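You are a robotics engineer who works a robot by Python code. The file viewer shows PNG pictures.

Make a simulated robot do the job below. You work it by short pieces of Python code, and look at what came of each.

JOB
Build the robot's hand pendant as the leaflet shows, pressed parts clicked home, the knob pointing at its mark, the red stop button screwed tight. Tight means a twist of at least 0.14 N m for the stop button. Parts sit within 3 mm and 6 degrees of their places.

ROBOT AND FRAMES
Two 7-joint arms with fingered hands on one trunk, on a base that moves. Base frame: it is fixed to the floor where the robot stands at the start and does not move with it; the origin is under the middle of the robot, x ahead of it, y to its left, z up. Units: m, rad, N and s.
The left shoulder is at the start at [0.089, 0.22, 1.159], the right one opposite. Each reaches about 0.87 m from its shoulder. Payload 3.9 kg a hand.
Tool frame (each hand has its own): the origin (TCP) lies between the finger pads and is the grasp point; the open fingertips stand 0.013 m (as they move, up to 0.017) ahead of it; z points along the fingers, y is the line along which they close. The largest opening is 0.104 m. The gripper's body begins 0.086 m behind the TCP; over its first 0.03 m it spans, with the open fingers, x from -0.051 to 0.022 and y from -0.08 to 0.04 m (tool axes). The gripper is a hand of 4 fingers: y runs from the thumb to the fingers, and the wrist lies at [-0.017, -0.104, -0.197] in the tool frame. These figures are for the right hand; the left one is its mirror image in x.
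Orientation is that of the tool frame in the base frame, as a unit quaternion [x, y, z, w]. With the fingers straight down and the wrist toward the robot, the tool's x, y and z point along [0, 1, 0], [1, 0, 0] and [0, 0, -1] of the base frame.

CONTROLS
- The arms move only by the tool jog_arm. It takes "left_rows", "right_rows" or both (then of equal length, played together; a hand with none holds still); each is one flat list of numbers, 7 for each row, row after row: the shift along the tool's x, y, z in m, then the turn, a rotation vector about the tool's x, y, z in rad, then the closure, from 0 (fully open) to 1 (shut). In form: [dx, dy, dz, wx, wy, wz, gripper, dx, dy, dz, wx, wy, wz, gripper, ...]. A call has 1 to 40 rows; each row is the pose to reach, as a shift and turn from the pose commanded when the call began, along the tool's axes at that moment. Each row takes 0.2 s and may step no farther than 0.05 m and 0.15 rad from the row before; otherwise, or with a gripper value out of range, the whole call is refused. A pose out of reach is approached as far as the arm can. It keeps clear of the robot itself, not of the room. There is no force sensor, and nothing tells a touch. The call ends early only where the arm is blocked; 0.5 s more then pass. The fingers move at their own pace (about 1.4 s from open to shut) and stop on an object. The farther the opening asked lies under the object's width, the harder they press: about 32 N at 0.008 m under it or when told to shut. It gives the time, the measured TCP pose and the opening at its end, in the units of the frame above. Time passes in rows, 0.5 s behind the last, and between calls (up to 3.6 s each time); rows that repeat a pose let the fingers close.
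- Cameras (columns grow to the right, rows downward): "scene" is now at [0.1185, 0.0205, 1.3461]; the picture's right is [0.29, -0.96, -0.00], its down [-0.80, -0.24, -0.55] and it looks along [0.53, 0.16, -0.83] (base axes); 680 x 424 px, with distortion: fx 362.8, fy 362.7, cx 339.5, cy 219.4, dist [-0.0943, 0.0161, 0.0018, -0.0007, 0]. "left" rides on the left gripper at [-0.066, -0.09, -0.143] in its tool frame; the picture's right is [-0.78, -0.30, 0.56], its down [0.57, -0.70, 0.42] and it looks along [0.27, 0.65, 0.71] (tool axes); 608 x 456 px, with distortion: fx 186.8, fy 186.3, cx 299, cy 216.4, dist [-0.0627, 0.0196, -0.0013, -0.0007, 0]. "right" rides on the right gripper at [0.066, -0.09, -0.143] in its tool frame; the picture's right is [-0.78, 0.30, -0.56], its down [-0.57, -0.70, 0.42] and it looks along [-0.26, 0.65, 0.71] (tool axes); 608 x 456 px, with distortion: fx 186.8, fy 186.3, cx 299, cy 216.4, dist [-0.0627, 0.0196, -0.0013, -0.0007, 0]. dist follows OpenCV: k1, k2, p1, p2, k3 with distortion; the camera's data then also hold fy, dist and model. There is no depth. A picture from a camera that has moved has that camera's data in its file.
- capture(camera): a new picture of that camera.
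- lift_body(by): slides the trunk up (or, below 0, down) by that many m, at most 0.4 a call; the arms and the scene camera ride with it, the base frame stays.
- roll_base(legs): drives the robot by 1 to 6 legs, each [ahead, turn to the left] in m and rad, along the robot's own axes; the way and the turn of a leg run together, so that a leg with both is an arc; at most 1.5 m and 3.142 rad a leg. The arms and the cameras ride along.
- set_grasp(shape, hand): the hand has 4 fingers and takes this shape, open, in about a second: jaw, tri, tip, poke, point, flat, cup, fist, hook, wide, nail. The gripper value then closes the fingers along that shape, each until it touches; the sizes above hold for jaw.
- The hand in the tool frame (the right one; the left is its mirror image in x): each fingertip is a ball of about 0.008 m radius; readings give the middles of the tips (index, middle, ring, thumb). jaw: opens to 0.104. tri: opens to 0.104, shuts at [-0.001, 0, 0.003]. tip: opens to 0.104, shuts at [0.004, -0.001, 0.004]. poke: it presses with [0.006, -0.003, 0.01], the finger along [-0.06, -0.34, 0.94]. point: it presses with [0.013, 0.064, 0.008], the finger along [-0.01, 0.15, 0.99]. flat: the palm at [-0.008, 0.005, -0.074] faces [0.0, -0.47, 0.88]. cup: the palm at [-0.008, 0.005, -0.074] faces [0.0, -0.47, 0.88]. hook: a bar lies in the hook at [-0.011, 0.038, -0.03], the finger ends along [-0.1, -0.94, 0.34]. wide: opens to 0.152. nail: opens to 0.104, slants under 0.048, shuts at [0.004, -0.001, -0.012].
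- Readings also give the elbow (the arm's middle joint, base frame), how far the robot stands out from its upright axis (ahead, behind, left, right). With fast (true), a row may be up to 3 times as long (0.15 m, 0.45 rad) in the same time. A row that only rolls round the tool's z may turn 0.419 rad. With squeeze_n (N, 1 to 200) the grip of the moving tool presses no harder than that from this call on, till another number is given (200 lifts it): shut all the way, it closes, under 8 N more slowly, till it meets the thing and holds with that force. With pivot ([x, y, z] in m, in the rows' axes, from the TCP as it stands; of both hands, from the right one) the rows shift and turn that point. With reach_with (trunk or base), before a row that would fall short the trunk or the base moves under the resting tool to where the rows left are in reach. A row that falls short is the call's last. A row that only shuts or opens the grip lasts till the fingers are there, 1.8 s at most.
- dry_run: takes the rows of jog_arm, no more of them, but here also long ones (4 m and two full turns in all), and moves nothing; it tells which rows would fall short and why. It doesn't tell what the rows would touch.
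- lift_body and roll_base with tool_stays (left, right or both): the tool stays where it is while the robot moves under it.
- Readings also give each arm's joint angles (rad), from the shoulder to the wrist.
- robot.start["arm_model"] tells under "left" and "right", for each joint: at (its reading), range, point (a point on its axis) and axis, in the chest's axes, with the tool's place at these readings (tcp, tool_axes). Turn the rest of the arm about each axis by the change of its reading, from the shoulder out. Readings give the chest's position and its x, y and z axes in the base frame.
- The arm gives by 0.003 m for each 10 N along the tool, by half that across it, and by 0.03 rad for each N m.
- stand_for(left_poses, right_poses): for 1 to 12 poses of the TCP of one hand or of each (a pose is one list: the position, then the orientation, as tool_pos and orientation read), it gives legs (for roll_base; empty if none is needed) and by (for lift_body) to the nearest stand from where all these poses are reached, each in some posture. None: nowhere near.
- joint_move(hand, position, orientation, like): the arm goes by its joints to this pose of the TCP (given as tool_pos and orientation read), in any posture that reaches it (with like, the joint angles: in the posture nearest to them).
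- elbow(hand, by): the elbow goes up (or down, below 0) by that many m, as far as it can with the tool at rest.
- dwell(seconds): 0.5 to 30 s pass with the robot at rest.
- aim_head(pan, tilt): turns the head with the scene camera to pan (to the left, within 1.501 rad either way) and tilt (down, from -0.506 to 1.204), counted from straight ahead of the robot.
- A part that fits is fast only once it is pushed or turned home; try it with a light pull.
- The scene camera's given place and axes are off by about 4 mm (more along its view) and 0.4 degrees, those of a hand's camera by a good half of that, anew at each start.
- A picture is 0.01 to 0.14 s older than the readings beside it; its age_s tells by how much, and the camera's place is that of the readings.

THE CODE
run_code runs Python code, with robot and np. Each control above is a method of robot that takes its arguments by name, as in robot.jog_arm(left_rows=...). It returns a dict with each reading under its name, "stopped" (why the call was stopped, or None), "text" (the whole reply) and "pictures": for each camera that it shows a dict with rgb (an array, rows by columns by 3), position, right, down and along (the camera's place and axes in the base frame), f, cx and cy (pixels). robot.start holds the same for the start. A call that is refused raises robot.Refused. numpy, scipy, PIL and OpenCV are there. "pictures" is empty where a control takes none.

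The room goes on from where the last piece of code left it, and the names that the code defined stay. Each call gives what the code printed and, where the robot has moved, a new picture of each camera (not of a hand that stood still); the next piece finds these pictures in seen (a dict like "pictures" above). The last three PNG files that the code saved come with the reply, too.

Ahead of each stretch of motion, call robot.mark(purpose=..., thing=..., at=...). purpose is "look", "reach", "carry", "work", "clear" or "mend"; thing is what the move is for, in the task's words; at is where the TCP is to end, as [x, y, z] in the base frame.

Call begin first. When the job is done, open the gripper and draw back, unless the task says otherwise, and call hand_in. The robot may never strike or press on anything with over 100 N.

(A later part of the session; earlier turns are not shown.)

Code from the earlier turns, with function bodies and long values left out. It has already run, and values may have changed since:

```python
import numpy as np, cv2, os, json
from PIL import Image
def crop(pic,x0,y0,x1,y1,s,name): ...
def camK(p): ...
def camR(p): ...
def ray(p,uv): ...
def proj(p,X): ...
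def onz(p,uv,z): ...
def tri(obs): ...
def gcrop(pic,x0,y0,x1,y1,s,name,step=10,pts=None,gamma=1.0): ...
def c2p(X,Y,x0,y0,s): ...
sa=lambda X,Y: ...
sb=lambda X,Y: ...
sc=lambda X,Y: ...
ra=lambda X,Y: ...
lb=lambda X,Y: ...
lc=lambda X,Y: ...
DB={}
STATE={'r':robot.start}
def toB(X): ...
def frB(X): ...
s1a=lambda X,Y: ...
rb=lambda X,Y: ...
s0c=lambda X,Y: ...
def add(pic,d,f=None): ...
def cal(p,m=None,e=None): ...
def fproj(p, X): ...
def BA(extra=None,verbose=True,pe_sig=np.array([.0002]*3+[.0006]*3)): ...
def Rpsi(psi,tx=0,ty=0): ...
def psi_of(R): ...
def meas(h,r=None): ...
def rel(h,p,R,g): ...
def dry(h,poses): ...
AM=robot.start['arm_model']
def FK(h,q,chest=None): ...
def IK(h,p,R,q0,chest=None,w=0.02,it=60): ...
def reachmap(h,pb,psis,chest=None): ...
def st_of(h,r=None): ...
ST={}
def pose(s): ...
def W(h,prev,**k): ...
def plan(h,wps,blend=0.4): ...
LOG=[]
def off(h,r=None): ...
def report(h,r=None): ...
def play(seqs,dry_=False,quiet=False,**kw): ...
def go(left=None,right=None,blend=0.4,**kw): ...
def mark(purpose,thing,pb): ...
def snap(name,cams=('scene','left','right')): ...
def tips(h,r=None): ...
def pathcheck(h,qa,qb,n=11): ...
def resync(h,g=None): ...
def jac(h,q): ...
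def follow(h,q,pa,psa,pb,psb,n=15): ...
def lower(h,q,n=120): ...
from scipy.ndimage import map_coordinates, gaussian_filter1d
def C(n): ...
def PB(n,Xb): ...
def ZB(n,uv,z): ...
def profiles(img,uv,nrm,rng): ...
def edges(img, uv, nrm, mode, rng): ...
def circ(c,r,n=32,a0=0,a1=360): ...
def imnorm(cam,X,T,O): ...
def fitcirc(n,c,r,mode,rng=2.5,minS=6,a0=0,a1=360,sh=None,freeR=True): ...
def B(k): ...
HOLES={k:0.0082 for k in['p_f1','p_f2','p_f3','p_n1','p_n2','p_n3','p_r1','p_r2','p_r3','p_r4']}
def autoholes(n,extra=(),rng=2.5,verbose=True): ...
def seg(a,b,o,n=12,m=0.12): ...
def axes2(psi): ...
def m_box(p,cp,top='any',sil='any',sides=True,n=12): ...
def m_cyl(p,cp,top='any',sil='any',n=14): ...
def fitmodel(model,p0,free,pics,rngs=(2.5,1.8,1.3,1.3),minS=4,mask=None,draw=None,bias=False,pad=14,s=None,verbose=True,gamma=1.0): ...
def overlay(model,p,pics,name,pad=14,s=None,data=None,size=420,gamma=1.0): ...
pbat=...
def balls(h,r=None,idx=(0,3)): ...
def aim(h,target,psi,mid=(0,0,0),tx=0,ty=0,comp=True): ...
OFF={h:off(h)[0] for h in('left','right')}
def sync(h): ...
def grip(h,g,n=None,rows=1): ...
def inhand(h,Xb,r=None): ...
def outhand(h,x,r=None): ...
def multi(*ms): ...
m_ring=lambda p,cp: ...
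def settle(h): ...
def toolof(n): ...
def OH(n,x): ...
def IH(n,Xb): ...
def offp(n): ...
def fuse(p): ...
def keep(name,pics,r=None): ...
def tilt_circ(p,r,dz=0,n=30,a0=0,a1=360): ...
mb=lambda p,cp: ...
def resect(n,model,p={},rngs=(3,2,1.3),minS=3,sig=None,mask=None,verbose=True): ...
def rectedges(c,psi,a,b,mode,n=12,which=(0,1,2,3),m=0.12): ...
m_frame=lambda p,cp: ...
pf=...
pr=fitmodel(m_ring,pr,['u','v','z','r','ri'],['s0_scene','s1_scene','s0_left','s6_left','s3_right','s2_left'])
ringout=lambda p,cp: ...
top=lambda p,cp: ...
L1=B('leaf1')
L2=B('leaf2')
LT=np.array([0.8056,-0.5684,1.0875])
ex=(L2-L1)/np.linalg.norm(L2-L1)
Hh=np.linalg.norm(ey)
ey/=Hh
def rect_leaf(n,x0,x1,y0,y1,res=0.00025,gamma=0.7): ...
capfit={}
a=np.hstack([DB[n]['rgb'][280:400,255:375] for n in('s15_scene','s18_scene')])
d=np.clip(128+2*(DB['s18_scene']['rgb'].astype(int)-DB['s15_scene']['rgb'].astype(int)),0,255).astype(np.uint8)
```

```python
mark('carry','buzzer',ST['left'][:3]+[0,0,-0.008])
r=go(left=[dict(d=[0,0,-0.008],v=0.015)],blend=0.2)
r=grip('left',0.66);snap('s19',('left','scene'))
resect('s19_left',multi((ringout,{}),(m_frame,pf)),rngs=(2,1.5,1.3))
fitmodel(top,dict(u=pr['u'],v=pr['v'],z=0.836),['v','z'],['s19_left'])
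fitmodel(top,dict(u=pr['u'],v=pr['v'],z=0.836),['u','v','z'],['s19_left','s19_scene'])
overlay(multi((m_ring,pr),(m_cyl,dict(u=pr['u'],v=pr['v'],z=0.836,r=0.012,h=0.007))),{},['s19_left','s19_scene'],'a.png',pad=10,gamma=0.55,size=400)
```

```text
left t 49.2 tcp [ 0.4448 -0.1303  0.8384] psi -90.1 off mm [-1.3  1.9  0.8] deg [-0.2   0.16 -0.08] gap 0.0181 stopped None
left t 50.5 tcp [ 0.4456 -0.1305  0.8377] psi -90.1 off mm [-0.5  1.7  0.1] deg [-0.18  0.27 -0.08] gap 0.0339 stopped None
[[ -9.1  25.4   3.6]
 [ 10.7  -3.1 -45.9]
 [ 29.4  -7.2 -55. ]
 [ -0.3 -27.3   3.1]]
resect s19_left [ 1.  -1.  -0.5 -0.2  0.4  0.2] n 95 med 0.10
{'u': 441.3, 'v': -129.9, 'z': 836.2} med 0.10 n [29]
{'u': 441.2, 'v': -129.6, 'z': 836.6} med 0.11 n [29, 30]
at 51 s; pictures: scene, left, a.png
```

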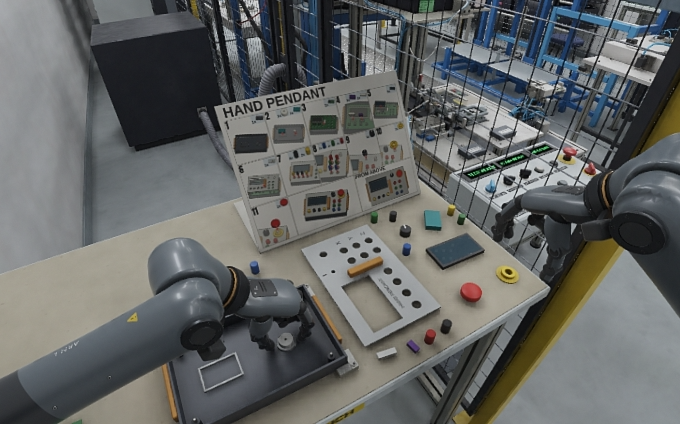

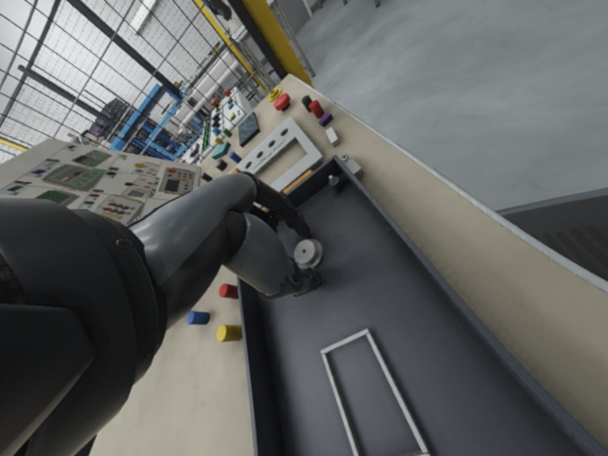

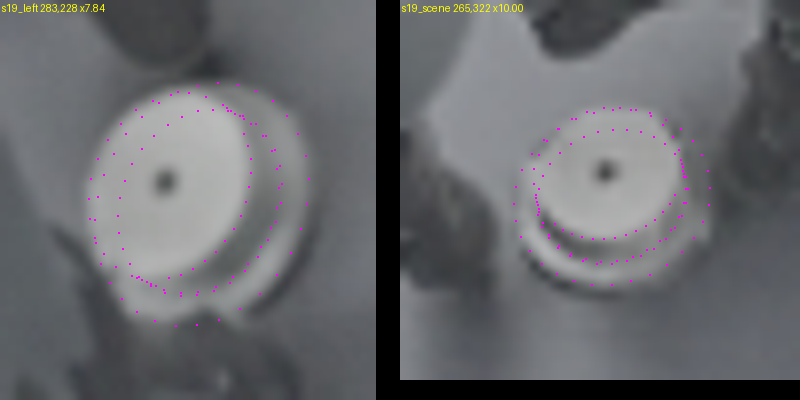

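```python
b=B('buzz0');fitmodel(top,dict(u=b[0],v=b[1],z=0.8327),['u','v','z'],['s0_scene','s1_scene','s0_left','s2_left','s3_left','s3_right'])
b=B('buzz');pz=fitmodel(top,dict(u=b[0],v=b[1],z=0.8327),['u','v','z'],['s7_left','s7_scene','s6_scene'])
def vprofile(n,Xs,z0,z1,step=0.0005):
    zs=np.arange(z1,z0,-step);img=np.asarray(DB[n]['rgb'],float).mean(2);out=[]
    for z in zs:
        uv=PB(n,np.c_[Xs[:,:2],np.full(len(Xs),z)]);out.append(map_coordinates(img,[uv[:,1],uv[:,0]],order=3).mean())
    print(n,' '.join('%.1f:%d'%(z*1e3,o) for z,o in zip(zs,out)))
vprofile('s7_left',circ([pz['u'],pz['v'],0],0.012,9,140,190)[0],0.816,0.835,0.001)
e=rectedges([pf['u'],pf['v'],pf['z']],pf['psi'],pf['a'],pf['b'],'',n=15,m=0.2)
vprofile('s9_left',e[2][0],0.819,0.831)
vprofile('s13_left',e[2][0],0.819,0.831)
vprofile('s0_scene',e[2][0],0.819,0.831)
vprofile('s19_left',circ([pr['u'],pr['v'],0],0.016,9,120,160)[0],0.819,0.831)
```

```text
{'u': 606.1, 'v': -191.5, 'z': 832.4} med 0.10 n [30, 30, 30, 30, 30, 30]
{'u': 635.1, 'v': -183.2, 'z': 832.5} med 0.10 n [30, 30, 30]
s7_left 835.0:108 834.0:109 833.0:103 832.0:88 831.0:78 830.0:75 829.0:74 828.0:73 827.0:71 826.0:70 825.0:68 824.0:66 823.0:63 822.0:60 821.0:58 820.0:58 819.0:60 818.0:63 817.0:66 816.0:71
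s9_left 831.0:191 830.5:188 830.0:181 829.5:165 829.0:142 828.5:114 828.0:87 827.5:67 827.0:57 826.5:53 826.0:53 825.5:52 825.0:51 824.5:48 824.0:44 823.5:42 823.0:41 822.5:42 822.0:44 821.5:47 821.0:51 820.5:55 820.0:59 819.5:64 819.0:68
s13_left 831.0:171 830.5:170 830.0:165 829.5:152 829.0:131 828.5:104 828.0:78 827.5:58 827.0:47 826.5:44 826.0:44 825.5:44 825.0:43 824.5:41 824.0:38 823.5:35 823.0:35 822.5:37 822.0:39 821.5:43 821.0:47 820.5:51 820.0:55 819.5:59 819.0:64
s0_scene 831.0:191 830.5:192 830.0:187 829.5:176 829.0:160 828.5:141 828.0:119 827.5:98 827.0:79 826.5:63 826.0:51 825.5:44 825.0:42 824.5:43 824.0:48 823.5:54 823.0:61 822.5:68 822.0:74 821.5:78 821.0:82 820.5:83 820.0:84 819.5:84 819.0:84
s19_left 831.0:79 830.5:76 830.0:71 829.5:65 829.0:58 828.5:51 828.0:45 827.5:40 827.0:36 826.5:34 826.0:33 825.5:34 825.0:36 824.5:38 824.0:40 823.5:43 823.0:45 822.5:46 822.0:48 821.5:48 821.0:49 820.5:49 820.0:49 819.5:50 819.0:50
at 51 s; pictures: none, as the robot has not moved
```

```python
def cprofile(n,Xs,z0,z1,wv,step=0.001):
    zs=np.arange(z1,z0,-step);img=np.asarray(DB[n]['rgb'],float)@np.array(wv,float);out=[]
    for z in zs:
        uv=PB(n,np.c_[Xs[:,:2],np.full(len(Xs),z)]);out.append(map_coordinates(img,[uv[:,1],uv[:,0]],order=3).mean())
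    print(n,' '.join('%.0f:%d'%(z*1e3,o) for z,o in zip(zs,out)))
def near(n,p,r):
    d=toB(C(n)['position'])-[p['u'],p['v'],0];az=np.degrees(np.arctan2(d[1],d[0]));return circ([p['u'],p['v'],0],r,9,az-25,az+25)[0]
for k,wv in(('blue1',[-1,0,1]),('red1',[1,-1,0])):
    for n in('s7_left','s0_scene'):cprofile(n,near(n,capfit[k],0.0075),0.815,0.846,wv)
cprofile('s7_left',near('s7_left',pz,0.012),0.815,0.835,[1,0,-1])
cprofile('s9_left',near('s9_left',dict(u=0.4408,v=-0.1294),0.012),0.826,0.848,[.33,.33,.33])
```

```text
s7_left 846:66 845:66 844:64 843:61 842:55 841:48 840:41 839:37 838:35 837:34 836:33 835:32 834:30 833:29 832:29 831:28 830:27 829:27 828:27 827:27 826:27 825:26 824:25 823:24 822:21 821:17 820:10 819:2 818:-4 817:-9 816:-12 815:-14
s0_scene 846:73 845:71 844:68 843:63 842:59 841:53 840:48 839:44 838:41 837:38 836:36 835:35 834:34 833:33 832:32 831:32 830:32 829:31 828:31 827:30 826:29 825:27 824:24 823:21 822:16 821:11 820:6 819:1 818:-3 817:-7 816:-11 815:-13
s7_left 846:76 845:75 844:73 843:69 842:63 841:55 840:48 839:43 838:41 837:39 836:37 835:36 834:35 833:33 832:32 831:31 830:29 829:28 828:26 827:26 826:25 825:25 824:23 823:22 822:20 821:18 820:14 819:11 818:8 817:6 816:5 815:4
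s0_scene 846:79 845:75 844:69 843:63 842:57 841:51 840:45 839:40 838:36 837:33 836:31 835:29 834:28 833:26 832:26 831:25 830:24 829:24 828:24 827:23 826:22 825:21 824:20 823:18 822:16 821:13 820:10 819:7 818:4 817:2 816:0 815:0
s7_left 835:2 834:2 833:2 832:3 831:4 830:5 829:5 828:5 827:5 826:5 825:5 824:4 823:5 822:6 821:7 820:9 819:10 818:11 817:12 816:13 815:14
s9_left 848:145 847:146 846:130 845:92 844:61 843:53 842:54 841:53 840:51 839:51 838:50 837:49 836:48 835:48 834:44 833:36 832:27 831:27 830:38 829:57 828:70 827:72 826:66
at 51 s; pictures: none, as the robot has not moved
```

```python
ZT=0.8203
pbat=fitmodel(m_box,dict(pbat,h=0.012),['u','v','z','psi','a','b'],['s0_scene','s1_scene','s0_right','s2_right'])
OFF['right']=np.array([-0.001,-0.001,-0.0005])
MID3={'right':np.array([0.0,-0.0005,0.0034]),'left':np.array([0.0,-0.0005,0.0034])}
tgb=aim('right',[pbat['u'],pbat['v'],0.8300],pbat['psi'],MID3['right'])
wl=[dict(z=0.895,v=0.12),dict(p=[0.42,0.0,0.93]),dict(p=[0.385,0.28,0.93],g=0.55)]
wr=[dict(p=[0.53,-0.52,0.92],psi=-33),dict(p=tgb+[0,0,0.04],psi=pbat['psi'],v=0.12)]
print(go(left=wl,right=wr,dry_=True)[:200])
mark('reach','battery',tgb+[0,0,0.04])
r=go(left=wl,right=wr)
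print(r['left_joint angles'],r['right_joint angles'],toB(r['left_elbow']),toB(r['right_elbow']))
r=robot.aim_head(pan=0.33,tilt=0.99);STATE['r']=r
snap('s20')
```

```text
{'u': 568.3, 'v': -536.6, 'z': 831.8, 'psi': -34.86, 'a': 54.8, 'b': 34.3, 'h': 12.0} med 0.11 n [48, 48, 48, 48]
left hand would fall short: row 7, 8, 9, 10, 11, 12, 13, 14, 15 (row 7: joint 4, 6 at its end (1 is at the shoulder); short by 0.01 m and 0.0 rad; another posture of the arm reaches the last pose; wit
left t 53.1 tcp [ 0.4218 -0.0031  0.9275] psi -90.1 off mm [  36.8 -283.1   -2.5] deg [ 0.16  0.2  -0.08] gap 0.0342 stopped None
right t 53.1 tcp [ 0.518  -0.5192  0.9183] psi -31.4 off mm [-51.8  16.7  44.4] deg [-0.11 -0.03  3.48] gap 0.0737 stopped None
[0.101, 0.257, -0.035, 2.512, 0.949, -2.007, -0.429] [0.616, 0.817, -0.429, 1.696, 0.581, -1.396, 0.738] [0.2287 0.2265 0.8691] [ 0.0882 -0.472   1.0042]
at 54 s; pictures: scene, right, left
```

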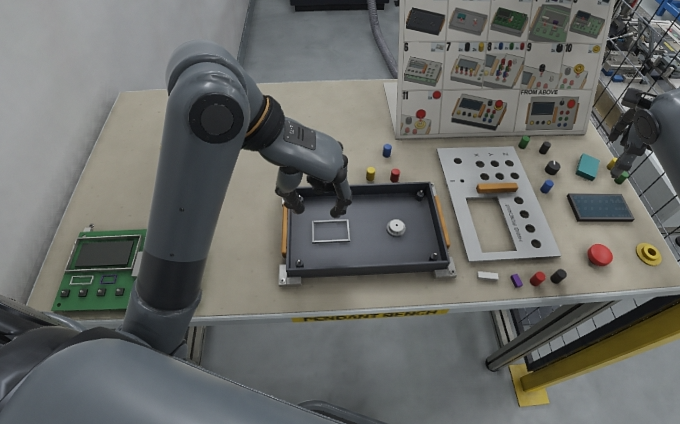

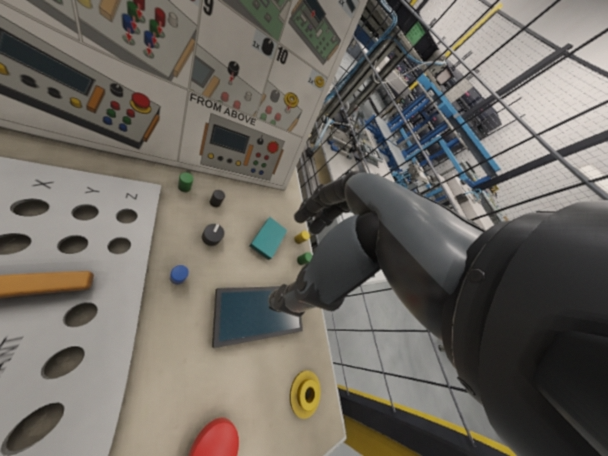

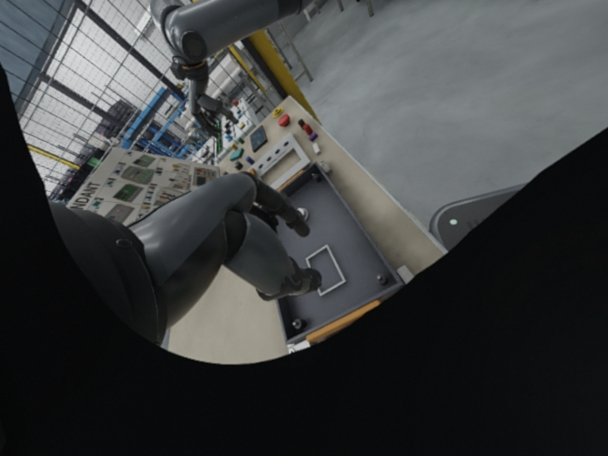

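```python
resync('left',0.66);ST['left'][:3]-=OFF['left'];resync('right');ST['right'][:3]-=OFF['right']
def run(left=None,right=None,blend=0.4,**kw):
    seqs={h:plan(h,w,blend) for h,w in(('left',left),('right',right)) if w}
    t=play(seqs,dry_=True)
    if not t.startswith('every row'):raise RuntimeError(t[:500])
    return play(seqs,**kw)
ch=np.array(STATE['r']['chest position'])
print(toB(ch+[0.089,0.22,0.012]))
for dz in(0,0.08,0.15):
    q=np.array([0.6,0.97,-0.89,2.24,1.06,-1.02,0.02]);lo,hi=np.array(AM['left']['range']).T
    for pb in([0.44,-0.075,0.87],[0.44,-0.075,0.92],[0.47,0.0,0.92],[0.49,0.1,0.92],[0.45,0.2,0.92],[0.385,0.30,0.92],[0.385,0.30,0.845]):
        q,e,er,pts=IK('left',frB(pb),Rpsi(-90),q,ch+[0,0,dz],it=40)
        print(dz,pb,'%.3f'%e,'m %.2f'%np.minimum(q-lo,hi-q).min(),np.round(q,2),np.round(toB(pts[3]),2))
crop(DB['s20_scene'],45,215,155,320,9,'a.png')
```

```text
[0.1631 0.1718 1.1594]
0 [0.44, -0.075, 0.87] 0.000 m 0.14 [ 0.48  1.15 -0.7   2.37  1.21 -1.03 -0.06] [0.35 0.37 1.05]
0 [0.44, -0.075, 0.92] 0.000 m 0.10 [ 0.52  1.16 -0.58  2.41  1.33 -1.13 -0.02] [0.36 0.36 1.06]
0 [0.47, 0.0, 0.92] 0.000 m 0.12 [ 0.28  1.36 -0.31  2.39  1.58 -1.06 -0.28] [0.32 0.41 1.09]
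0 [0.49, 0.1, 0.92] 0.000 m 0.22 [-0.23  1.54  0.2   2.3   1.91 -1.03 -0.65] [0.26 0.45 1.14]
0 [0.45, 0.2, 0.92] 0.000 m 0.17 [-0.61  1.15  0.66  2.35  1.87 -1.38 -0.85] [0.16 0.46 1.07]
0 [0.385, 0.3, 0.92] 0.000 m 0.15 [-0.82  0.84  0.96  2.36  1.93 -1.66 -1.09] [0.06 0.44 1.04]
0 [0.385, 0.3, 0.845] 0.000 m 0.20 [-0.8   0.77  0.74  2.31  1.73 -1.57 -1.21] [0.05 0.43 1.02]
0.08 [0.44, -0.075, 0.87] 0.000 m 0.26 [ 0.41  1.08 -0.86  2.25  1.05 -0.9  -0.12] [0.34 0.36 1.1 ]
0.08 [0.44, -0.075, 0.92] 0.000 m 0.18 [ 0.43  1.11 -0.75  2.33  1.14 -1.   -0.09] [0.34 0.36 1.11]
0.08 [0.47, 0.0, 0.92] 0.000 m 0.19 [ 0.25  1.31 -0.53  2.32  1.4  -0.92 -0.34] [0.31 0.41 1.15]
0.08 [0.49, 0.1, 0.92] 0.000 m 0.26 [-0.1   1.56 -0.19  2.25  1.81 -0.83 -0.73] [0.27 0.44 1.22]
0.08 [0.45, 0.2, 0.92] 0.000 m 0.23 [-0.67  1.22  0.43  2.28  1.78 -1.15 -0.97] [0.16 0.47 1.16]
0.08 [0.385, 0.3, 0.92] 0.000 m 0.21 [-0.82  0.78  0.72  2.3   1.73 -1.55 -1.22] [0.05 0.43 1.1 ]
0.08 [0.385, 0.3, 0.845] 0.000 m 0.32 [-0.77  0.72  0.52  2.19  1.57 -1.46 -1.34] [0.05 0.42 1.08]
0.15 [0.44, -0.075, 0.87] 0.000 m 0.41 [ 0.38  1.   -0.97  2.1   0.96 -0.78 -0.18] [0.33 0.35 1.14]
0.15 [0.44, -0.075, 0.92] 0.000 m 0.30 [ 0.39  1.06 -0.89  2.21  1.02 -0.87 -0.14] [0.34 0.36 1.16]
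0.15 [0.47, 0.0, 0.92] 0.000 m 0.30 [ 0.29  1.27 -0.75  2.22  1.29 -0.78 -0.38] [0.32 0.4  1.2 ]
0.15 [0.49, 0.1, 0.92] 0.000 m 0.35 [ 0.09  1.51 -0.55  2.17  1.71 -0.7  -0.78] [0.29 0.44 1.27]
0.15 [0.45, 0.2, 0.92] 0.000 m 0.37 [-0.31  1.9  -0.32  2.15  2.42 -0.52 -1.42] [0.27 0.43 1.37]
0.15 [0.385, 0.3, 0.92] 0.000 m 0.08 [ 0.67  2.12 -1.56  2.13  2.79 -0.63 -2.01] [0.23 0.43 1.42]
0.15 [0.385, 0.3, 0.845] 0.001 m 0.00 [ 0.46  1.88 -1.45  1.95  2.86 -0.55 -2.15] [0.27 0.44 1.36]
at 54 s; pictures: a.png
```

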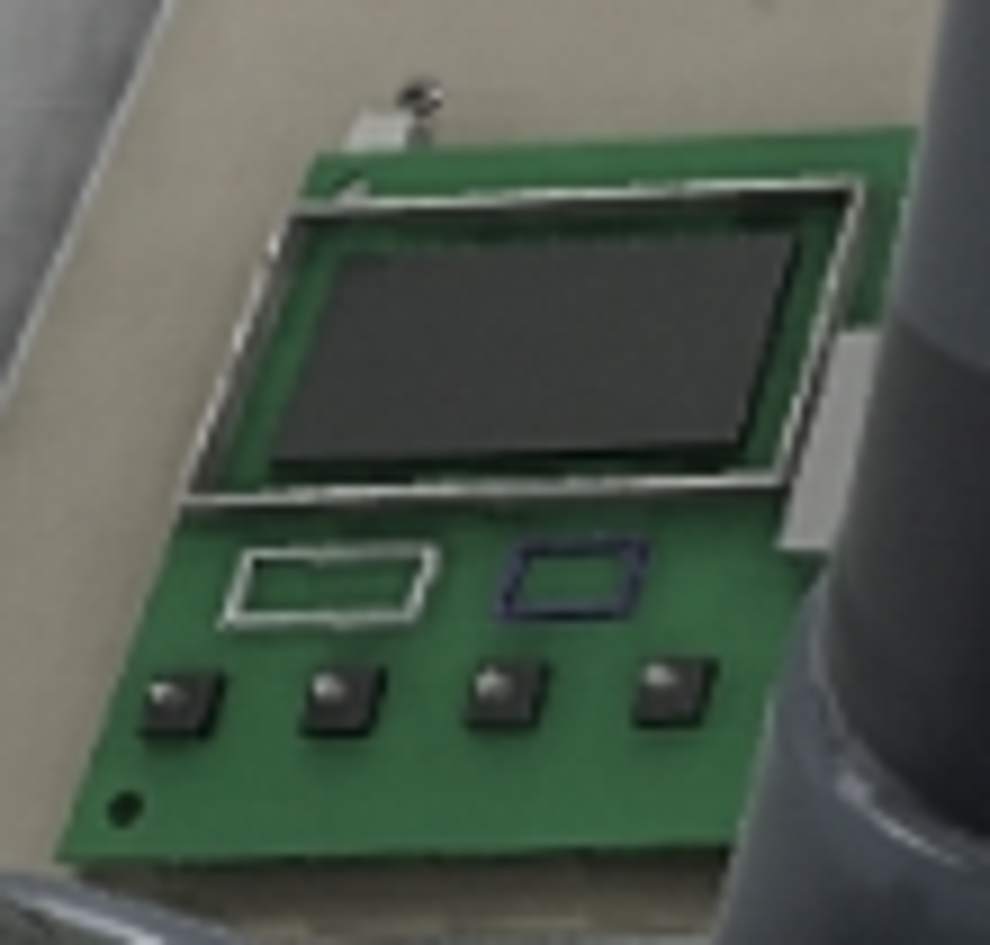

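```python
autoholes('s20_scene',[]);autoholes('s20_right',[])
for uv in[(236,66),(245,30),(250,10)]:print('wall foot',ZB('s20_scene',uv,0))
for uv in[(120,92),(27,302)]:print('bench',ZB('s20_scene',uv,ZT))
sp=lambda X,Y:c2p(X,Y,45,215,9)
for k,uv in dict(c_fl=(318,155),c_nl=(57,860),h_nl=(125,808),h_fl=(350,187)).items():print(k,ZB('s20_scene',sp(*uv),0.830))
for k,uv in dict(c_fr=(993,117),c_nr=(918,682),h_nr=(875,644),h_fr=(948,147)).items():print(k,ZB('s0_scene',sc(*uv),0.830))
for z in(0.84,0.85):print([np.round(ZB('s0_scene',sc(*uv),z),4) for uv in[(484,309),(559,306),(522,482),(444,485)]])
print(B('pcbhole'),B('pcbcorner'))
mark('mend','board',ST['left'][:3])
r=robot.elbow(hand='left',by=0.22);STATE['r']=r;print(r['left_joint angles'],toB(r['left_elbow']));report('left')
wl=[dict(p=[0.49,0.1,0.92]),dict(p=[0.45,0.21,0.92]),dict(p=[0.385,0.285,0.90],g=0.55)]
print(go(left=wl+[dict(p=[0.385,0.30,0.845])],dry_=True)[:300])
```

```text
s20_scene p_f1:8.4(0.09) p_f2:8.2(0.09) p_f3:8.3(0.12) p_n1:8.5(0.11) p_n2:8.3(0.12) p_n3:8.1(0.08) p_r1:8.3(0.09) p_r2:8.3(0.09) p_r3:8.4(0.08) p_r4:8.3(0.08) p_stop:7.7(0.10) p_knob:3.4(0.07)
s20_right p_f1:8.5(0.11) p_f2:8.4(0.12) p_f3:8.3(0.09) p_n2:8.4(0.11) p_n3:8.4(0.09) p_r1:8.5(0.11) p_r2:8.5(0.16) p_r3:8.5(0.18)
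wall foot [2.2239 0.546  0.    ]
wall foot [2.6767 0.5397 0.    ]
wall foot [2.9815 0.5363 0.    ]
bench [0.8598 0.4723 0.8203]
bench [0.3331 0.4697 0.8203]
c_fl [0.4569 0.4155 0.83  ]
c_nl [0.3153 0.4142 0.83  ]
h_nl [0.3244 0.4049 0.83  ]
h_fl [0.4493 0.4061 0.83  ]
c_fr [0.4579 0.1834 0.83  ]
c_nr [0.3167 0.1818 0.83  ]
h_nr [0.3258 0.1923 0.83  ]
h_fr [0.4502 0.1933 0.83  ]
[array([0.4082, 0.2926, 0.84  ]), array([0.4078, 0.2747, 0.84  ]), array([0.3641, 0.2735, 0.84  ]), array([0.3645, 0.2914, 0.84  ])]
[array([0.4025, 0.2863, 0.85  ]), array([0.402 , 0.2688, 0.85  ]), array([0.3592, 0.2676, 0.85  ]), array([0.3596, 0.2852, 0.85  ])]
[0.4492 0.1927 0.8315] [0.4574 0.1831 0.8308]
[0.103, 0.257, -0.035, 2.512, 0.949, -2.007, -0.429] [0.2287 0.2265 0.8691]
left t 54.9 tcp [ 0.4217 -0.0033  0.9275] psi -90.1 off mm [-1.2  1.6  0.2] deg [ 0.29  0.29 -0.  ] gap 0.0342 stopped None
every row is in reach
left fingertips at the last pose, as now bent (base frame): [[0.248, 0.394, 0.841], [0.257, 0.427, 0.891], [0.273, 0.438, 0.898], [0.237, 0.446, 0.842]]
at 55 s; pictures: scene
```

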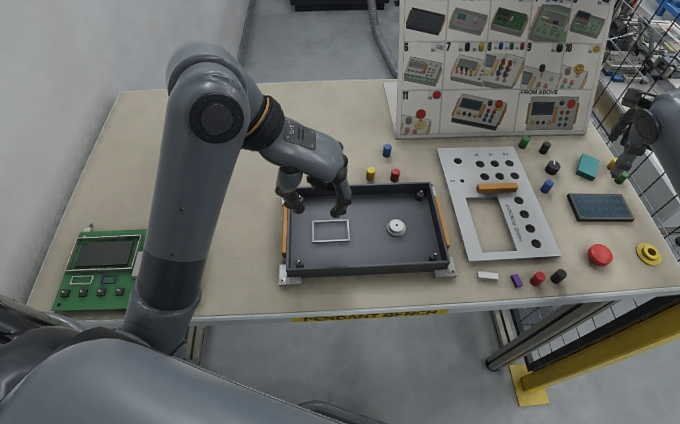

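```python
def simulate(h,q,seq,s0=None,w=0.0,sub=3):
    out=[];prev=ST[h] if s0 is None else s0
    for s in seq:
        for t in np.linspace(0,1,sub+1)[1:]:
            p,R=pose(prev+(s-prev)*t);q,e,er,pts=IK(h,p,R,q,w=w,it=3)
        prev=s;out.append((q.copy(),e,toB(pts[3]),toB(pts[5])))
    return out
LL=[l for l in LOG if l[0]=='left']
for i in(3,4,5,6):
    a,b=LL[i-1],LL[i]
    print(np.round(b[1],3),b[2]['left_joint angles'],np.round(toB(b[2]['left_elbow']),3))
    o=simulate('left',np.array(a[2]['left_joint angles']),[a[1]+(b[1]-a[1])*t for t in np.linspace(0,1,6)[1:]],a[1]);print('   sim',np.round(o[-1][0],3),np.round(o[-1][2],3))
print(LL[-2][2]['left_joint angles'],np.round(toB(LL[-2][2]['left_elbow']),3))
seq=plan('left',wl+[dict(p=[0.385,0.30,0.845])])
for w in(0,0.004):
  for s,o in list(zip(seq,simulate('left',np.array(STATE['r']['left_joint angles']),seq,w=w)))[1::2]:print(w,np.round(s[:3],2),np.round(o[0],2),'%.3f'%o[1],np.round(o[2],2),np.round(o[3],2))
```

```text
[  0.605  -0.188   0.88  -85.      0.      0.      0.58 ] [0.894, 0.677, -0.771, 1.597, 1.258, -1.145, -0.258] [0.422 0.208 1.032]
   sim [ 0.897  0.677 -0.775  1.592  1.261 -1.143 -0.258] [0.421 0.21  1.032]
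[  0.638  -0.184   0.835 -96.      0.     18.      0.64 ] [0.843, 0.695, -0.871, 1.588, 1.105, -0.935, -0.539] [0.413 0.224 1.02 ]
   sim [ 0.838  0.684 -0.859  1.58   1.1   -0.943 -0.546] [0.412 0.219 1.017]
[  0.639  -0.186   0.835 -96.     -2.5    18.      1.   ] [0.82, 0.7, -0.853, 1.59, 1.124, -0.899, -0.56] [0.411 0.228 1.017]
   sim [ 0.824  0.696 -0.854  1.583  1.127 -0.897 -0.563] [0.411 0.224 1.016]
[  0.443  -0.132   0.848 -96.     -2.5    18.      1.   ] [0.447, 0.929, -0.88, 2.342, 0.67, -1.007, -0.093] [0.345 0.327 0.987]
   sim [ 0.437  0.918 -0.87   2.341  0.67  -1.015 -0.1  ] [0.344 0.326 0.986]
[0.525, 0.894, -0.808, 2.208, 1.04, -1.089, -0.044] [0.362 0.311 0.997]
0 [0.44 0.02 0.93] [ 0.1   0.29  0.07  2.47  1.03 -2.01 -0.5 ] 0.001 [0.23 0.24 0.87] [0.46 0.13 1.12]
0 [0.48 0.09 0.92] [ 0.09  0.39  0.27  2.37  1.19 -2.01 -0.62] 0.001 [0.24 0.27 0.89] [0.49 0.19 1.12]
0 [0.47 0.15 0.92] [-0.03  0.49  0.46  2.36  1.37 -2.01 -0.71] 0.002 [0.22 0.31 0.9 ] [0.49 0.26 1.12]
0 [0.44 0.22 0.92] [-0.22  0.54  0.66  2.39  1.54 -2.01 -0.82] 0.001 [0.17 0.35 0.91] [0.46 0.32 1.11]
0 [0.4  0.27 0.9 ] [-0.42  0.51  0.82  2.41  1.62 -2.01 -0.99] 0.001 [0.11 0.36 0.92] [0.41 0.38 1.1 ]
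0 [0.38 0.3  0.85] [-0.5   0.44  0.79  2.34  1.52 -1.97 -1.17] 0.000 [0.08 0.35 0.92] [0.4  0.4  1.05]
0.004 [0.44 0.02 0.93] [ 0.08  0.37  0.06  2.48  1.09 -1.95 -0.46] 0.000 [0.24 0.26 0.88] [0.46 0.13 1.12]
0.004 [0.48 0.09 0.92] [ 0.05  0.52  0.25  2.37  1.28 -1.91 -0.58] 0.000 [0.24 0.3  0.9 ] [0.49 0.19 1.12]
0.004 [0.47 0.15 0.92] [-0.1   0.62  0.44  2.36  1.46 -1.89 -0.69] 0.000 [0.21 0.35 0.92] [0.49 0.26 1.12]
0.004 [0.44 0.22 0.92] [-0.31  0.67  0.65  2.38  1.61 -1.87 -0.83] 0.000 [0.16 0.38 0.94] [0.46 0.32 1.11]
0.004 [0.4  0.27 0.9 ] [-0.55  0.64  0.81  2.4   1.7  -1.85 -1.  ] 0.000 [0.09 0.4  0.96] [0.41 0.38 1.1 ]
0.004 [0.38 0.3  0.85] [-0.66  0.62  0.76  2.34  1.65 -1.76 -1.17] 0.000 [0.06 0.4  0.97] [0.4  0.4  1.05]
at 55 s; pictures: none, as the robot has not moved
```

```python
def swivel(h,q,dz,n=200):
    lo,hi=np.array(AM[h]['range']).T;P,R,pts,_=FK(h,q);z0=pts[3,2]
    for i in range(n):
        J,pts,axs=jac(h,q);nv=np.linalg.svd(J)[2][-1]
        d=sum(np.cross(axs[j],pts[3]-pts[j])[2]*nv[j] for j in range(3))
        q2=np.clip(q+0.04*nv*np.sign(d)*np.sign(dz),lo,hi)
        q,e,er,pts=IK(h,P,R,q2,w=0,it=2)
        if abs(pts[3,2]-z0)>=abs(dz):break
    return q
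seq1=plan('left',[dict(p=[0.50,0.09,0.92])]);q1=simulate('left',np.array(STATE['r']['left_joint angles']),seq1)[-1][0]
sv=ST['left'].copy();ST['left']=seq1[-1].copy()
seq2=plan('left',[dict(p=[0.46,0.21,0.91]),dict(p=[0.385,0.28,0.89]),dict(z=0.845),dict(z=0.90),dict(p=[0.46,0.2,0.905]),dict(p=[0.495,0.08,0.905]),dict(p=[0.44,-0.09,0.90]),dict(z=0.86)]);
for dz in(0.08,0.14):
    q2=swivel('left',q1,dz)
    for s,o in list(zip(seq2,simulate('left',q2,seq2)))[1::2]:print(dz,np.round(s[:3],2),np.round(o[0],2),'%.3f'%o[1],np.round(o[2],2))
ST['left']=sv
```

```text
0.08 [0.49 0.13 0.92] [-0.12  0.9   0.31  2.31  1.56 -1.6  -0.64] 0.000 [0.23 0.4  0.97]
0.08 [0.46 0.2  0.91] [-0.33  0.84  0.55  2.33  1.64 -1.69 -0.81] 0.000 [0.17 0.41 0.97]
0.08 [0.41 0.26 0.9 ] [-0.54  0.71  0.75  2.39  1.7  -1.77 -0.97] 0.000 [0.1  0.41 0.97]
0.08 [0.38 0.28 0.87] [-0.65  0.62  0.76  2.39  1.65 -1.76 -1.11] 0.000 [0.06 0.4  0.97]
0.08 [0.4  0.26 0.9 ] [-0.57  0.69  0.78  2.4   1.72 -1.78 -0.98] 0.000 [0.09 0.41 0.97]
0.08 [0.45 0.21 0.9 ] [-0.38  0.82  0.58  2.35  1.64 -1.69 -0.83] 0.000 [0.16 0.41 0.97]
0.08 [0.48 0.13 0.91] [-0.18  0.88  0.33  2.33  1.55 -1.59 -0.67] 0.000 [0.21 0.4  0.97]
0.08 [0.49 0.06 0.9 ] [ 0.01  0.89  0.07  2.33  1.42 -1.51 -0.5 ] 0.000 [0.26 0.38 0.97]
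0.08 [ 0.46 -0.02  0.9 ] [ 0.16  0.84 -0.19  2.37  1.26 -1.46 -0.31] 0.000 [0.29 0.35 0.96]
0.08 [ 0.44 -0.08  0.89] [ 0.29  0.76 -0.42  2.35  1.08 -1.42 -0.18] 0.000 [0.31 0.31 0.95]
0.08 [ 0.44 -0.09  0.86] [ 0.27  0.73 -0.49  2.31  1.01 -1.37 -0.2 ] 0.000 [0.31 0.31 0.94]
0.14 [0.49 0.13 0.92] [-0.21  1.13  0.3   2.3   1.69 -1.39 -0.65] 0.000 [0.23 0.43 1.03]
0.14 [0.46 0.2  0.91] [-0.46  1.02  0.57  2.32  1.76 -1.51 -0.83] 0.000 [0.17 0.44 1.02]
0.14 [0.41 0.26 0.9 ] [-0.68  0.86  0.76  2.38  1.79 -1.6  -1.  ] 0.000 [0.09 0.44 1.01]
0.14 [0.38 0.28 0.87] [-0.78  0.76  0.76  2.38  1.75 -1.6  -1.13] 0.000 [0.06 0.43 1.01]
0.14 [0.4  0.26 0.9 ] [-0.71  0.83  0.8   2.39  1.8  -1.62 -1.01] 0.000 [0.08 0.44 1.02]
0.14 [0.45 0.21 0.9 ] [-0.51  1.    0.59  2.34  1.75 -1.51 -0.85] 0.000 [0.15 0.44 1.02]
0.14 [0.48 0.13 0.91] [-0.27  1.12  0.32  2.32  1.68 -1.38 -0.68] 0.000 [0.21 0.44 1.03]
0.14 [0.49 0.06 0.9 ] [-0.    1.15  0.01  2.33  1.56 -1.29 -0.49] 0.000 [0.27 0.42 1.03]
0.14 [ 0.46 -0.02  0.9 ] [ 0.21  1.08 -0.27  2.38  1.37 -1.25 -0.27] 0.000 [0.31 0.38 1.02]
0.14 [ 0.44 -0.08  0.89] [ 0.38  0.95 -0.52  2.36  1.17 -1.26 -0.11] 0.000 [0.34 0.34 0.99]
0.14 [ 0.44 -0.09  0.86] [ 0.36  0.91 -0.6   2.32  1.09 -1.21 -0.12] 0.000 [0.33 0.34 0.98]
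at 55 s; pictures: none, as the robot has not moved
```

```python
mark('reach','battery',tgb+[0,0,0.035])
r=run(left=[dict(p=[0.50,0.09,0.92])],right=[dict(p=tgb+[0,0,0.035],psi=pbat['psi'],g=0.33,v=0.1)])
mark('reach','board',[0.385,0.278,0.90])
r=robot.elbow(hand='left',by=0.12);STATE['r']=r;print(r['left_joint angles'],toB(r['left_elbow']))
r=robot.set_grasp(shape='tri',hand='left');STATE['r']=r;ST['left'][6]=0
snap('s21')
r=run(left=[dict(p=[0.46,0.21,0.91],g=0.6),dict(p=[0.385,0.278,0.90])]);print(r['left_joint angles'],toB(r['left_elbow']))
snap('s22')
```

```text
left t 56.6 tcp [0.501  0.0932 0.919 ] psi -90.1 off mm [ 1.   3.2 -1. ] deg [ 0.18  0.32 -0.  ] gap 0.0342 stopped None
right t 56.6 tcp [ 0.5713 -0.5359  0.8711] psi -34.6 off mm [ 1.6 -0.   2.2] deg [ 0.18 -0.19  0.23] gap 0.0707 stopped None
[-0.056, 1.19, 0.131, 2.276, 1.669, -1.328, -0.571] [0.2601 0.4284 1.0433]
left t 59.9 tcp [0.4939 0.1082 0.9166] psi -90.1 off mm [ 108.9 -169.8   16.6] deg [ 0.29  0.29 -0.  ] gap 0.074 stopped stopped in row 3 (left hand): the arm was blocked; the commanded pose is now the measured one
STOPPED time_s: 59.9
left_tool_pos: [0.4204, 0.281, 0.9166]
left_orientation: [0.983, 0.185, -0.003, -0.002]
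left_finger_gap: 0.074
left_shape: tri
left_fingertips: [[-0.0112, 0.0428, 0.004], [0.0105, 0.0418, 0.0041], [0.0299, -0.007, -0.0542], [0.0, -0.0446, 0.0043]]
left_joint angles: [-0.14, 1.18, 0.216, 2.288, 1.691, -1.347, -0.613]
left_elbow: [0.0699, 0.4941, 1.0425]
right_tool_pos: [0.7255, -0.2916, 0.8692]
right_orientation: [0.785, 0.62, 0.002, -0.001]
right_finger_gap: 0.0707
right_shape: tri
right_fingertips: [[0.0107, 0.0417, 0.0043], [-0.0109, 0.0427, 0.0045], [-0.0299, -0.0066, -0.0539], [0.0001, -0.0435, 0.0027]]
right_joint angles: [0.737, 0.689, -0.539, 1.372, 0.508, -1.239, 0.754]
right_elbow: [0.287, -0.3675, 1.007]
left joints allow a turn about the tool's z of: [2.967, -0.698]
trunk travel left (down, up): [-0.601, 0.339]
robot x, y, heading: [-0.0018, 0.0003, -0.006]
stands out: [0.797, 0.235, 0.571, 0.448]
chest position: [0.0003, 0.0, 1.1482]
chest axes: [[1.0, -0.0016, -0.0006], [0.0016, 1.0, 0.0006], [0.0006, -0.0006, 1.0]]
head pan, tilt: [0.328, 0.988]
stopped in row 3 (left hand): the arm was blocked; the commanded pose is now the measured one
[-0.14, 1.18, 0.216, 2.288, 1.691, -1.347, -0.613] [0.2454 0.4345 1.0425]
at 60 s; pictures: scene, right, left
```

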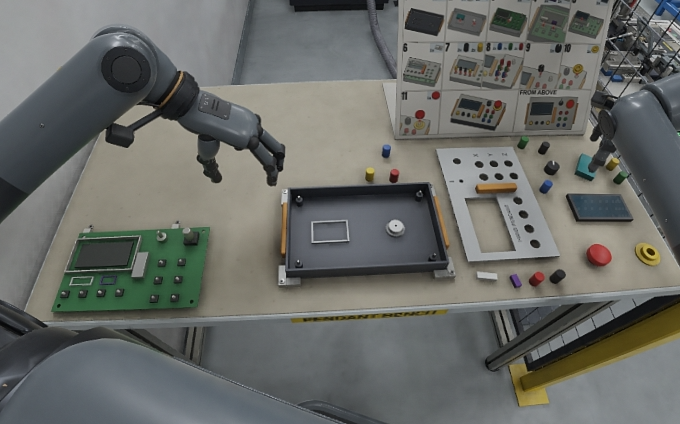

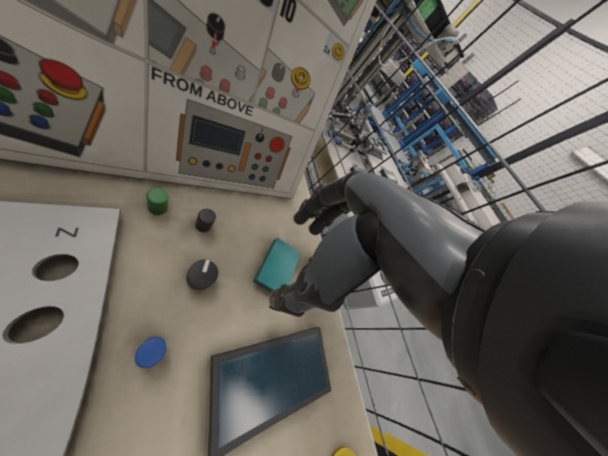

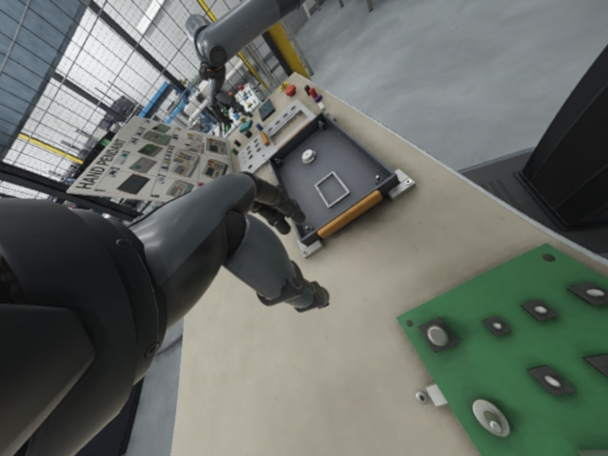

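```python
gcrop(DB['s22_scene'],190,0,290,95,9,'a.png',gamma=0.8)
gcrop(DB['s9_scene'],0,0,200,330,3.5,'b.png',step=20,gamma=0.8)
gcrop(DB['s0_left'],0,0,300,456,2.5,'c.png',step=20,gamma=0.8)
```

```text
at 60 s; pictures: a.png, b.png, c.png
```

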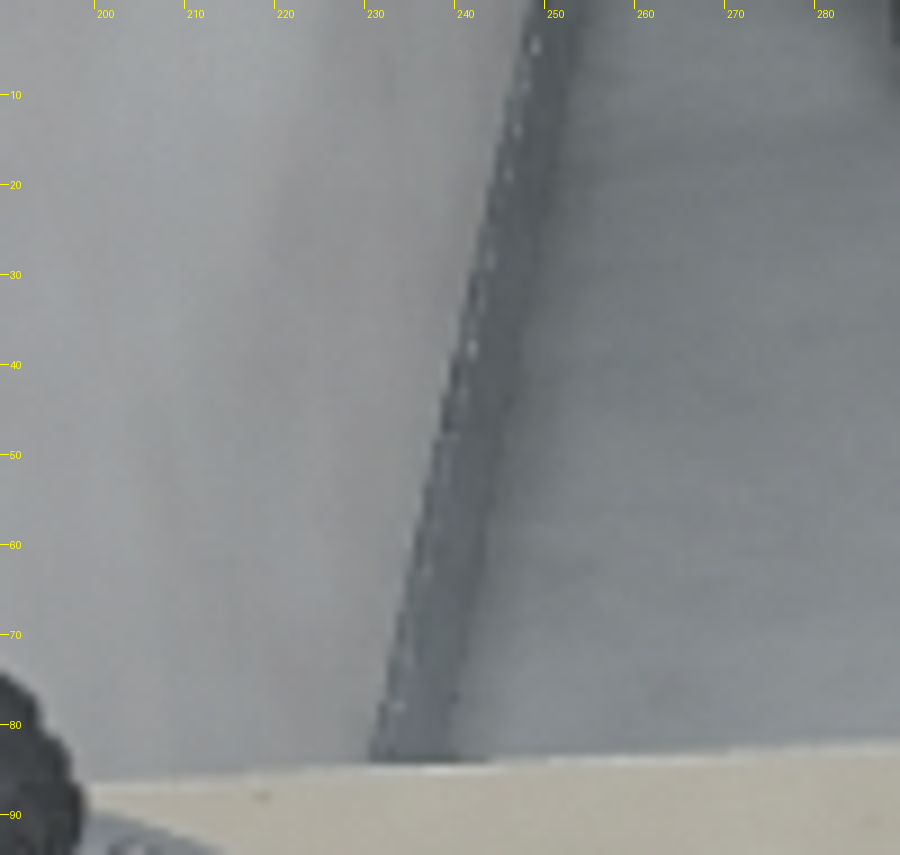

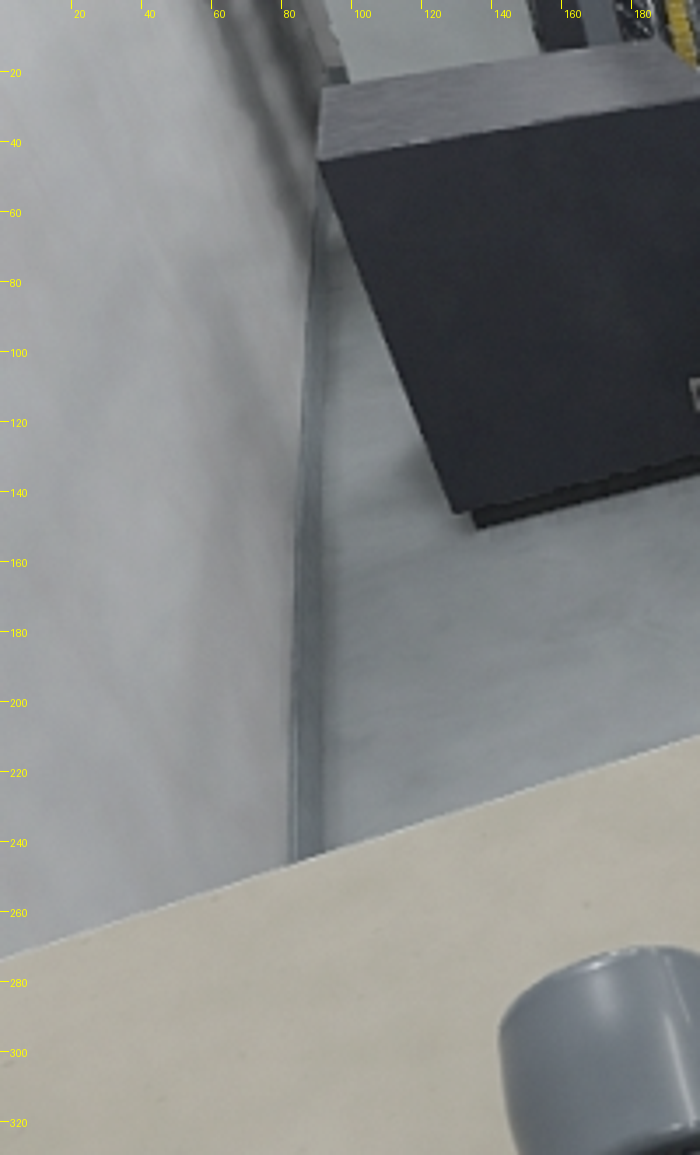

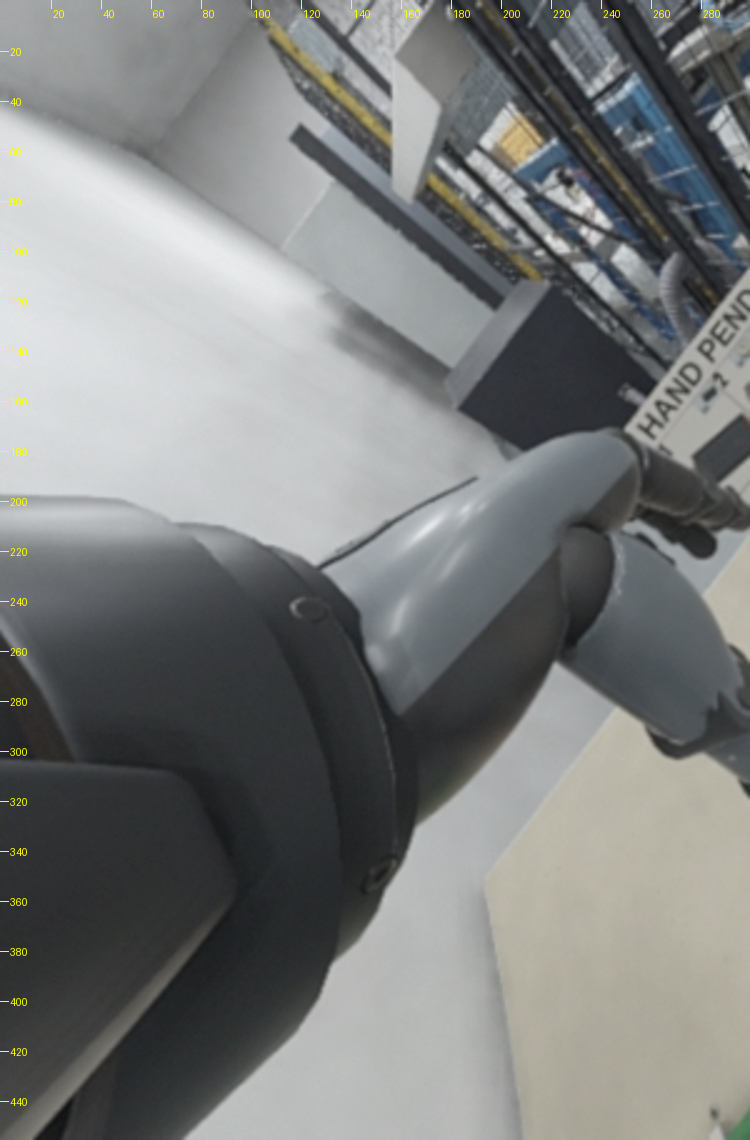

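```python
for uv in[(239.5,80),(246,42),(252.5,5)]:print('wall foot',ZB('s22_scene',uv,0))
def chk(h,seq,q=None,verbose=False):
    q=np.array(STATE['r'][h+'_joint angles']) if q is None else q
    o=simulate(h,q,seq,sub=2);sx=1 if h=='right' else -1
    loc=np.array([[0.012*sx,0.06,0.004],[0,-0.06,0],[-0.051*sx,0.05,-0.086],[-0.051*sx,-0.08,-0.1],[0.09*sx,-0.10,-0.143]])
    m=dict(wall=1,fence=1,elbow_bench=1,j6=0,lim=9);lo,hi=np.array(AM[h]['range']).T
    for s,(qq,e,el,wr) in zip(seq,o):
        p,R=pose(s);H=toB(p+loc@R.T)
        A=np.array([np.r_[el+(wr-el)*t,0.075-0.02*t] for t in np.linspace(0,1,5)]);A=np.vstack([A,np.c_[H,np.full(len(H),0.008)]])
        m['wall']=min(m['wall'],(0.505-A[:,1]-A[:,3]).min())
        m['fence']=min(m['fence'],(np.hypot(np.maximum(0,0.25-A[:,0]),np.maximum(0,A[:,1]+0.66))-A[:,3]).min())
        m['elbow_bench']=min(m['elbow_bench'],(np.hypot(np.maximum(0,0.30-A[:5,0]),np.maximum(0,A[:5,2]-0.86))-A[:5,3]).min())
        m['j6']=min(m['j6'],qq[5]);m['lim']=min(m['lim'],np.minimum(qq-lo,hi-qq).min())
    m={k:round(float(v),3) for k,v in m.items()}
    if verbose:print(h,m,'end q',np.round(o[-1][0],2),'elbow',np.round(o[-1][2],2))
    return m
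def run(left=None,right=None,blend=0.4,force=False,**kw):
    seqs={h:plan(h,w,blend) for h,w in(('left',left),('right',right)) if w}
    for h,s in seqs.items():
        m=chk(h,s)
        if not force and(m['wall']<0.015 or m['fence']<0.012 or m['elbow_bench']<0.0):raise RuntimeError((h,m))
    t=play(seqs,dry_=True)
    if not t.startswith('every row'):raise RuntimeError(t[:500])
    return play(seqs,**kw)
resync('left',0.6)
q0=np.array(STATE['r']['left_joint angles']);r0=STATE['r']
full=[dict(p=[0.46,0.21,0.91]),dict(p=[0.385,0.278,0.89]),dict(z=0.845),dict(z=0.90),dict(p=[0.46,0.2,0.905]),dict(p=[0.495,0.08,0.905]),dict(p=[0.44,-0.09,0.90]),dict(z=0.86)]
for up in(0,0.06,0.12):
  for dz in(-0.08,-0.11,-0.14):
    STATE['r']=r0;q=swivel('left',q0,dz)
    STATE['r']=dict(r0);P,R,_,_=FK('left',q)
    for t in np.linspace(0,1,5):
        STATE['r']['chest position']=list(np.array(r0['chest position'])+[0,0,up*t]);q=IK('left',P,R,q,w=0,it=4)[0]
    print(up,dz,end=' ');chk('left',plan('left',full),q,True)
STATE['r']=r0
```

```text
wall foot [2.0726 0.5021 0.    ]
wall foot [2.5136 0.5104 0.    ]
wall foot [3.0667 0.5214 0.    ]
0 -0.08 left {'wall': 0.029, 'fence': 0.502, 'elbow_bench': -0.007, 'j6': -1.837, 'lim': 0.102} end q [ 0.24  0.67 -0.47  2.3   0.97 -1.41 -0.23] elbow [0.3  0.3  0.93]
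0 -0.11 left {'wall': 0.06, 'fence': 0.502, 'elbow_bench': -0.026, 'j6': -1.967, 'lim': 0.04} end q [ 0.2   0.53 -0.41  2.29  0.9  -1.53 -0.3 ] elbow [0.28 0.27 0.9 ]
0 -0.14 left {'wall': 0.068, 'fence': 0.502, 'elbow_bench': -0.029, 'j6': -2.007, 'lim': 0.0} end q [ 0.18  0.48 -0.39  2.29  0.87 -1.56 -0.33] elbow [0.27 0.26 0.9 ]
0.06 -0.08 left {'wall': 0.027, 'fence': 0.502, 'elbow_bench': 0.037, 'j6': -1.667, 'lim': 0.165} end q [ 0.14  0.58 -0.5   2.21  0.86 -1.35 -0.36] elbow [0.26 0.29 0.97]
0.06 -0.11 left {'wall': 0.057, 'fence': 0.502, 'elbow_bench': 0.029, 'j6': -1.799, 'lim': 0.16} end q [ 0.09  0.45 -0.44  2.2   0.79 -1.44 -0.44] elbow [0.24 0.27 0.95]
0.06 -0.14 left {'wall': 0.068, 'fence': 0.502, 'elbow_bench': 0.031, 'j6': -1.953, 'lim': 0.054} end q [ 0.05  0.29 -0.38  2.18  0.7  -1.55 -0.54] elbow [0.21 0.23 0.93]
0.12 -0.08 left {'wall': 0.026, 'fence': 0.502, 'elbow_bench': 0.088, 'j6': -1.517, 'lim': 0.258} end q [ 0.06  0.5  -0.52  2.08  0.78 -1.27 -0.49] elbow [0.23 0.28 1.01]
0.12 -0.11 left {'wall': 0.055, 'fence': 0.502, 'elbow_bench': 0.083, 'j6': -1.649, 'lim': 0.256} end q [ 0.02  0.37 -0.45  2.07  0.71 -1.35 -0.58] elbow [0.21 0.26 0.99]
0.12 -0.14 left {'wall': 0.068, 'fence': 0.502, 'elbow_bench': 0.079, 'j6': -1.796, 'lim': 0.211} end q [-0.02  0.22 -0.38  2.05  0.63 -1.44 -0.68] elbow [0.19 0.22 0.98]
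at 60 s; pictures: none, as the robot has not moved
```

```python
mark('mend','board',ST['left'][:3])
r=robot.elbow(hand='left',by=-0.10);STATE['r']=r;print(r['left_joint angles'],toB(r['left_elbow']),r['stopped'],r['robot x, y, heading']);report('left');report('right')
snap('s23')
autoholes('s23_right');autoholes('s23_scene',[])
for n in['s23_right','s23_scene']:
    resect(n,lambda p,cp:[circ(B(k),r_,16)+('+',) for k,r_ in HOLES.items()])
pbat=fitmodel(m_box,pbat,['u','v','psi'],['s23_right','s23_scene'],draw='a.png',size=350)
print(tips('right'))
```

```text
[-0.021, 0.759, 0.265, 2.297, 1.445, -1.721, -0.614] [0.2434 0.3628 0.9447] None [-0.0018, 0.0003, -0.006]
left t 61.1 tcp [0.4941 0.1086 0.9166] psi -90.1 off mm [0.1 0.4 0. ] deg [ 0.18  0.32 -0.  ] gap 0.0663 stopped None
right t 61.1 tcp [ 0.5696 -0.5357  0.8706] psi -34.8 off mm [-0.1  0.2  1.7] deg [ 0.18 -0.19  0.06] gap 0.0707 stopped None
s23_right p_f3:8.6(0.18) p_n3:8.7(0.16)
s23_scene p_f1:8.4(0.10) p_f2:8.2(0.09) p_f3:8.3(0.12) p_n1:8.4(0.09) p_n2:8.3(0.10) p_n3:8.2(0.08) p_r1:8.3(0.10) p_r2:8.5(0.09) p_r3:8.4(0.09) p_r4:8.5(0.12) p_stop:7.8(0.12) p_knob:3.4(0.10)
resect s23_right [-0.6 -0.4  0.1  0.2 -0.1  0.3] n 24 med 0.22
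resect s23_scene [-0.1 -0.1  0.3  0.7 -0.3  0.2] n 192 med 0.10
Traceback (most recent call last):
  File "code55", line 8, in <module>
    pbat=fitmodel(m_box,pbat,['u','v','psi'],['s23_right','s23_scene'],draw='a.png',size=350)
TypeError: fitmodel() got an unexpected keyword argument 'size'
at 61 s; pictures: scene, left
```

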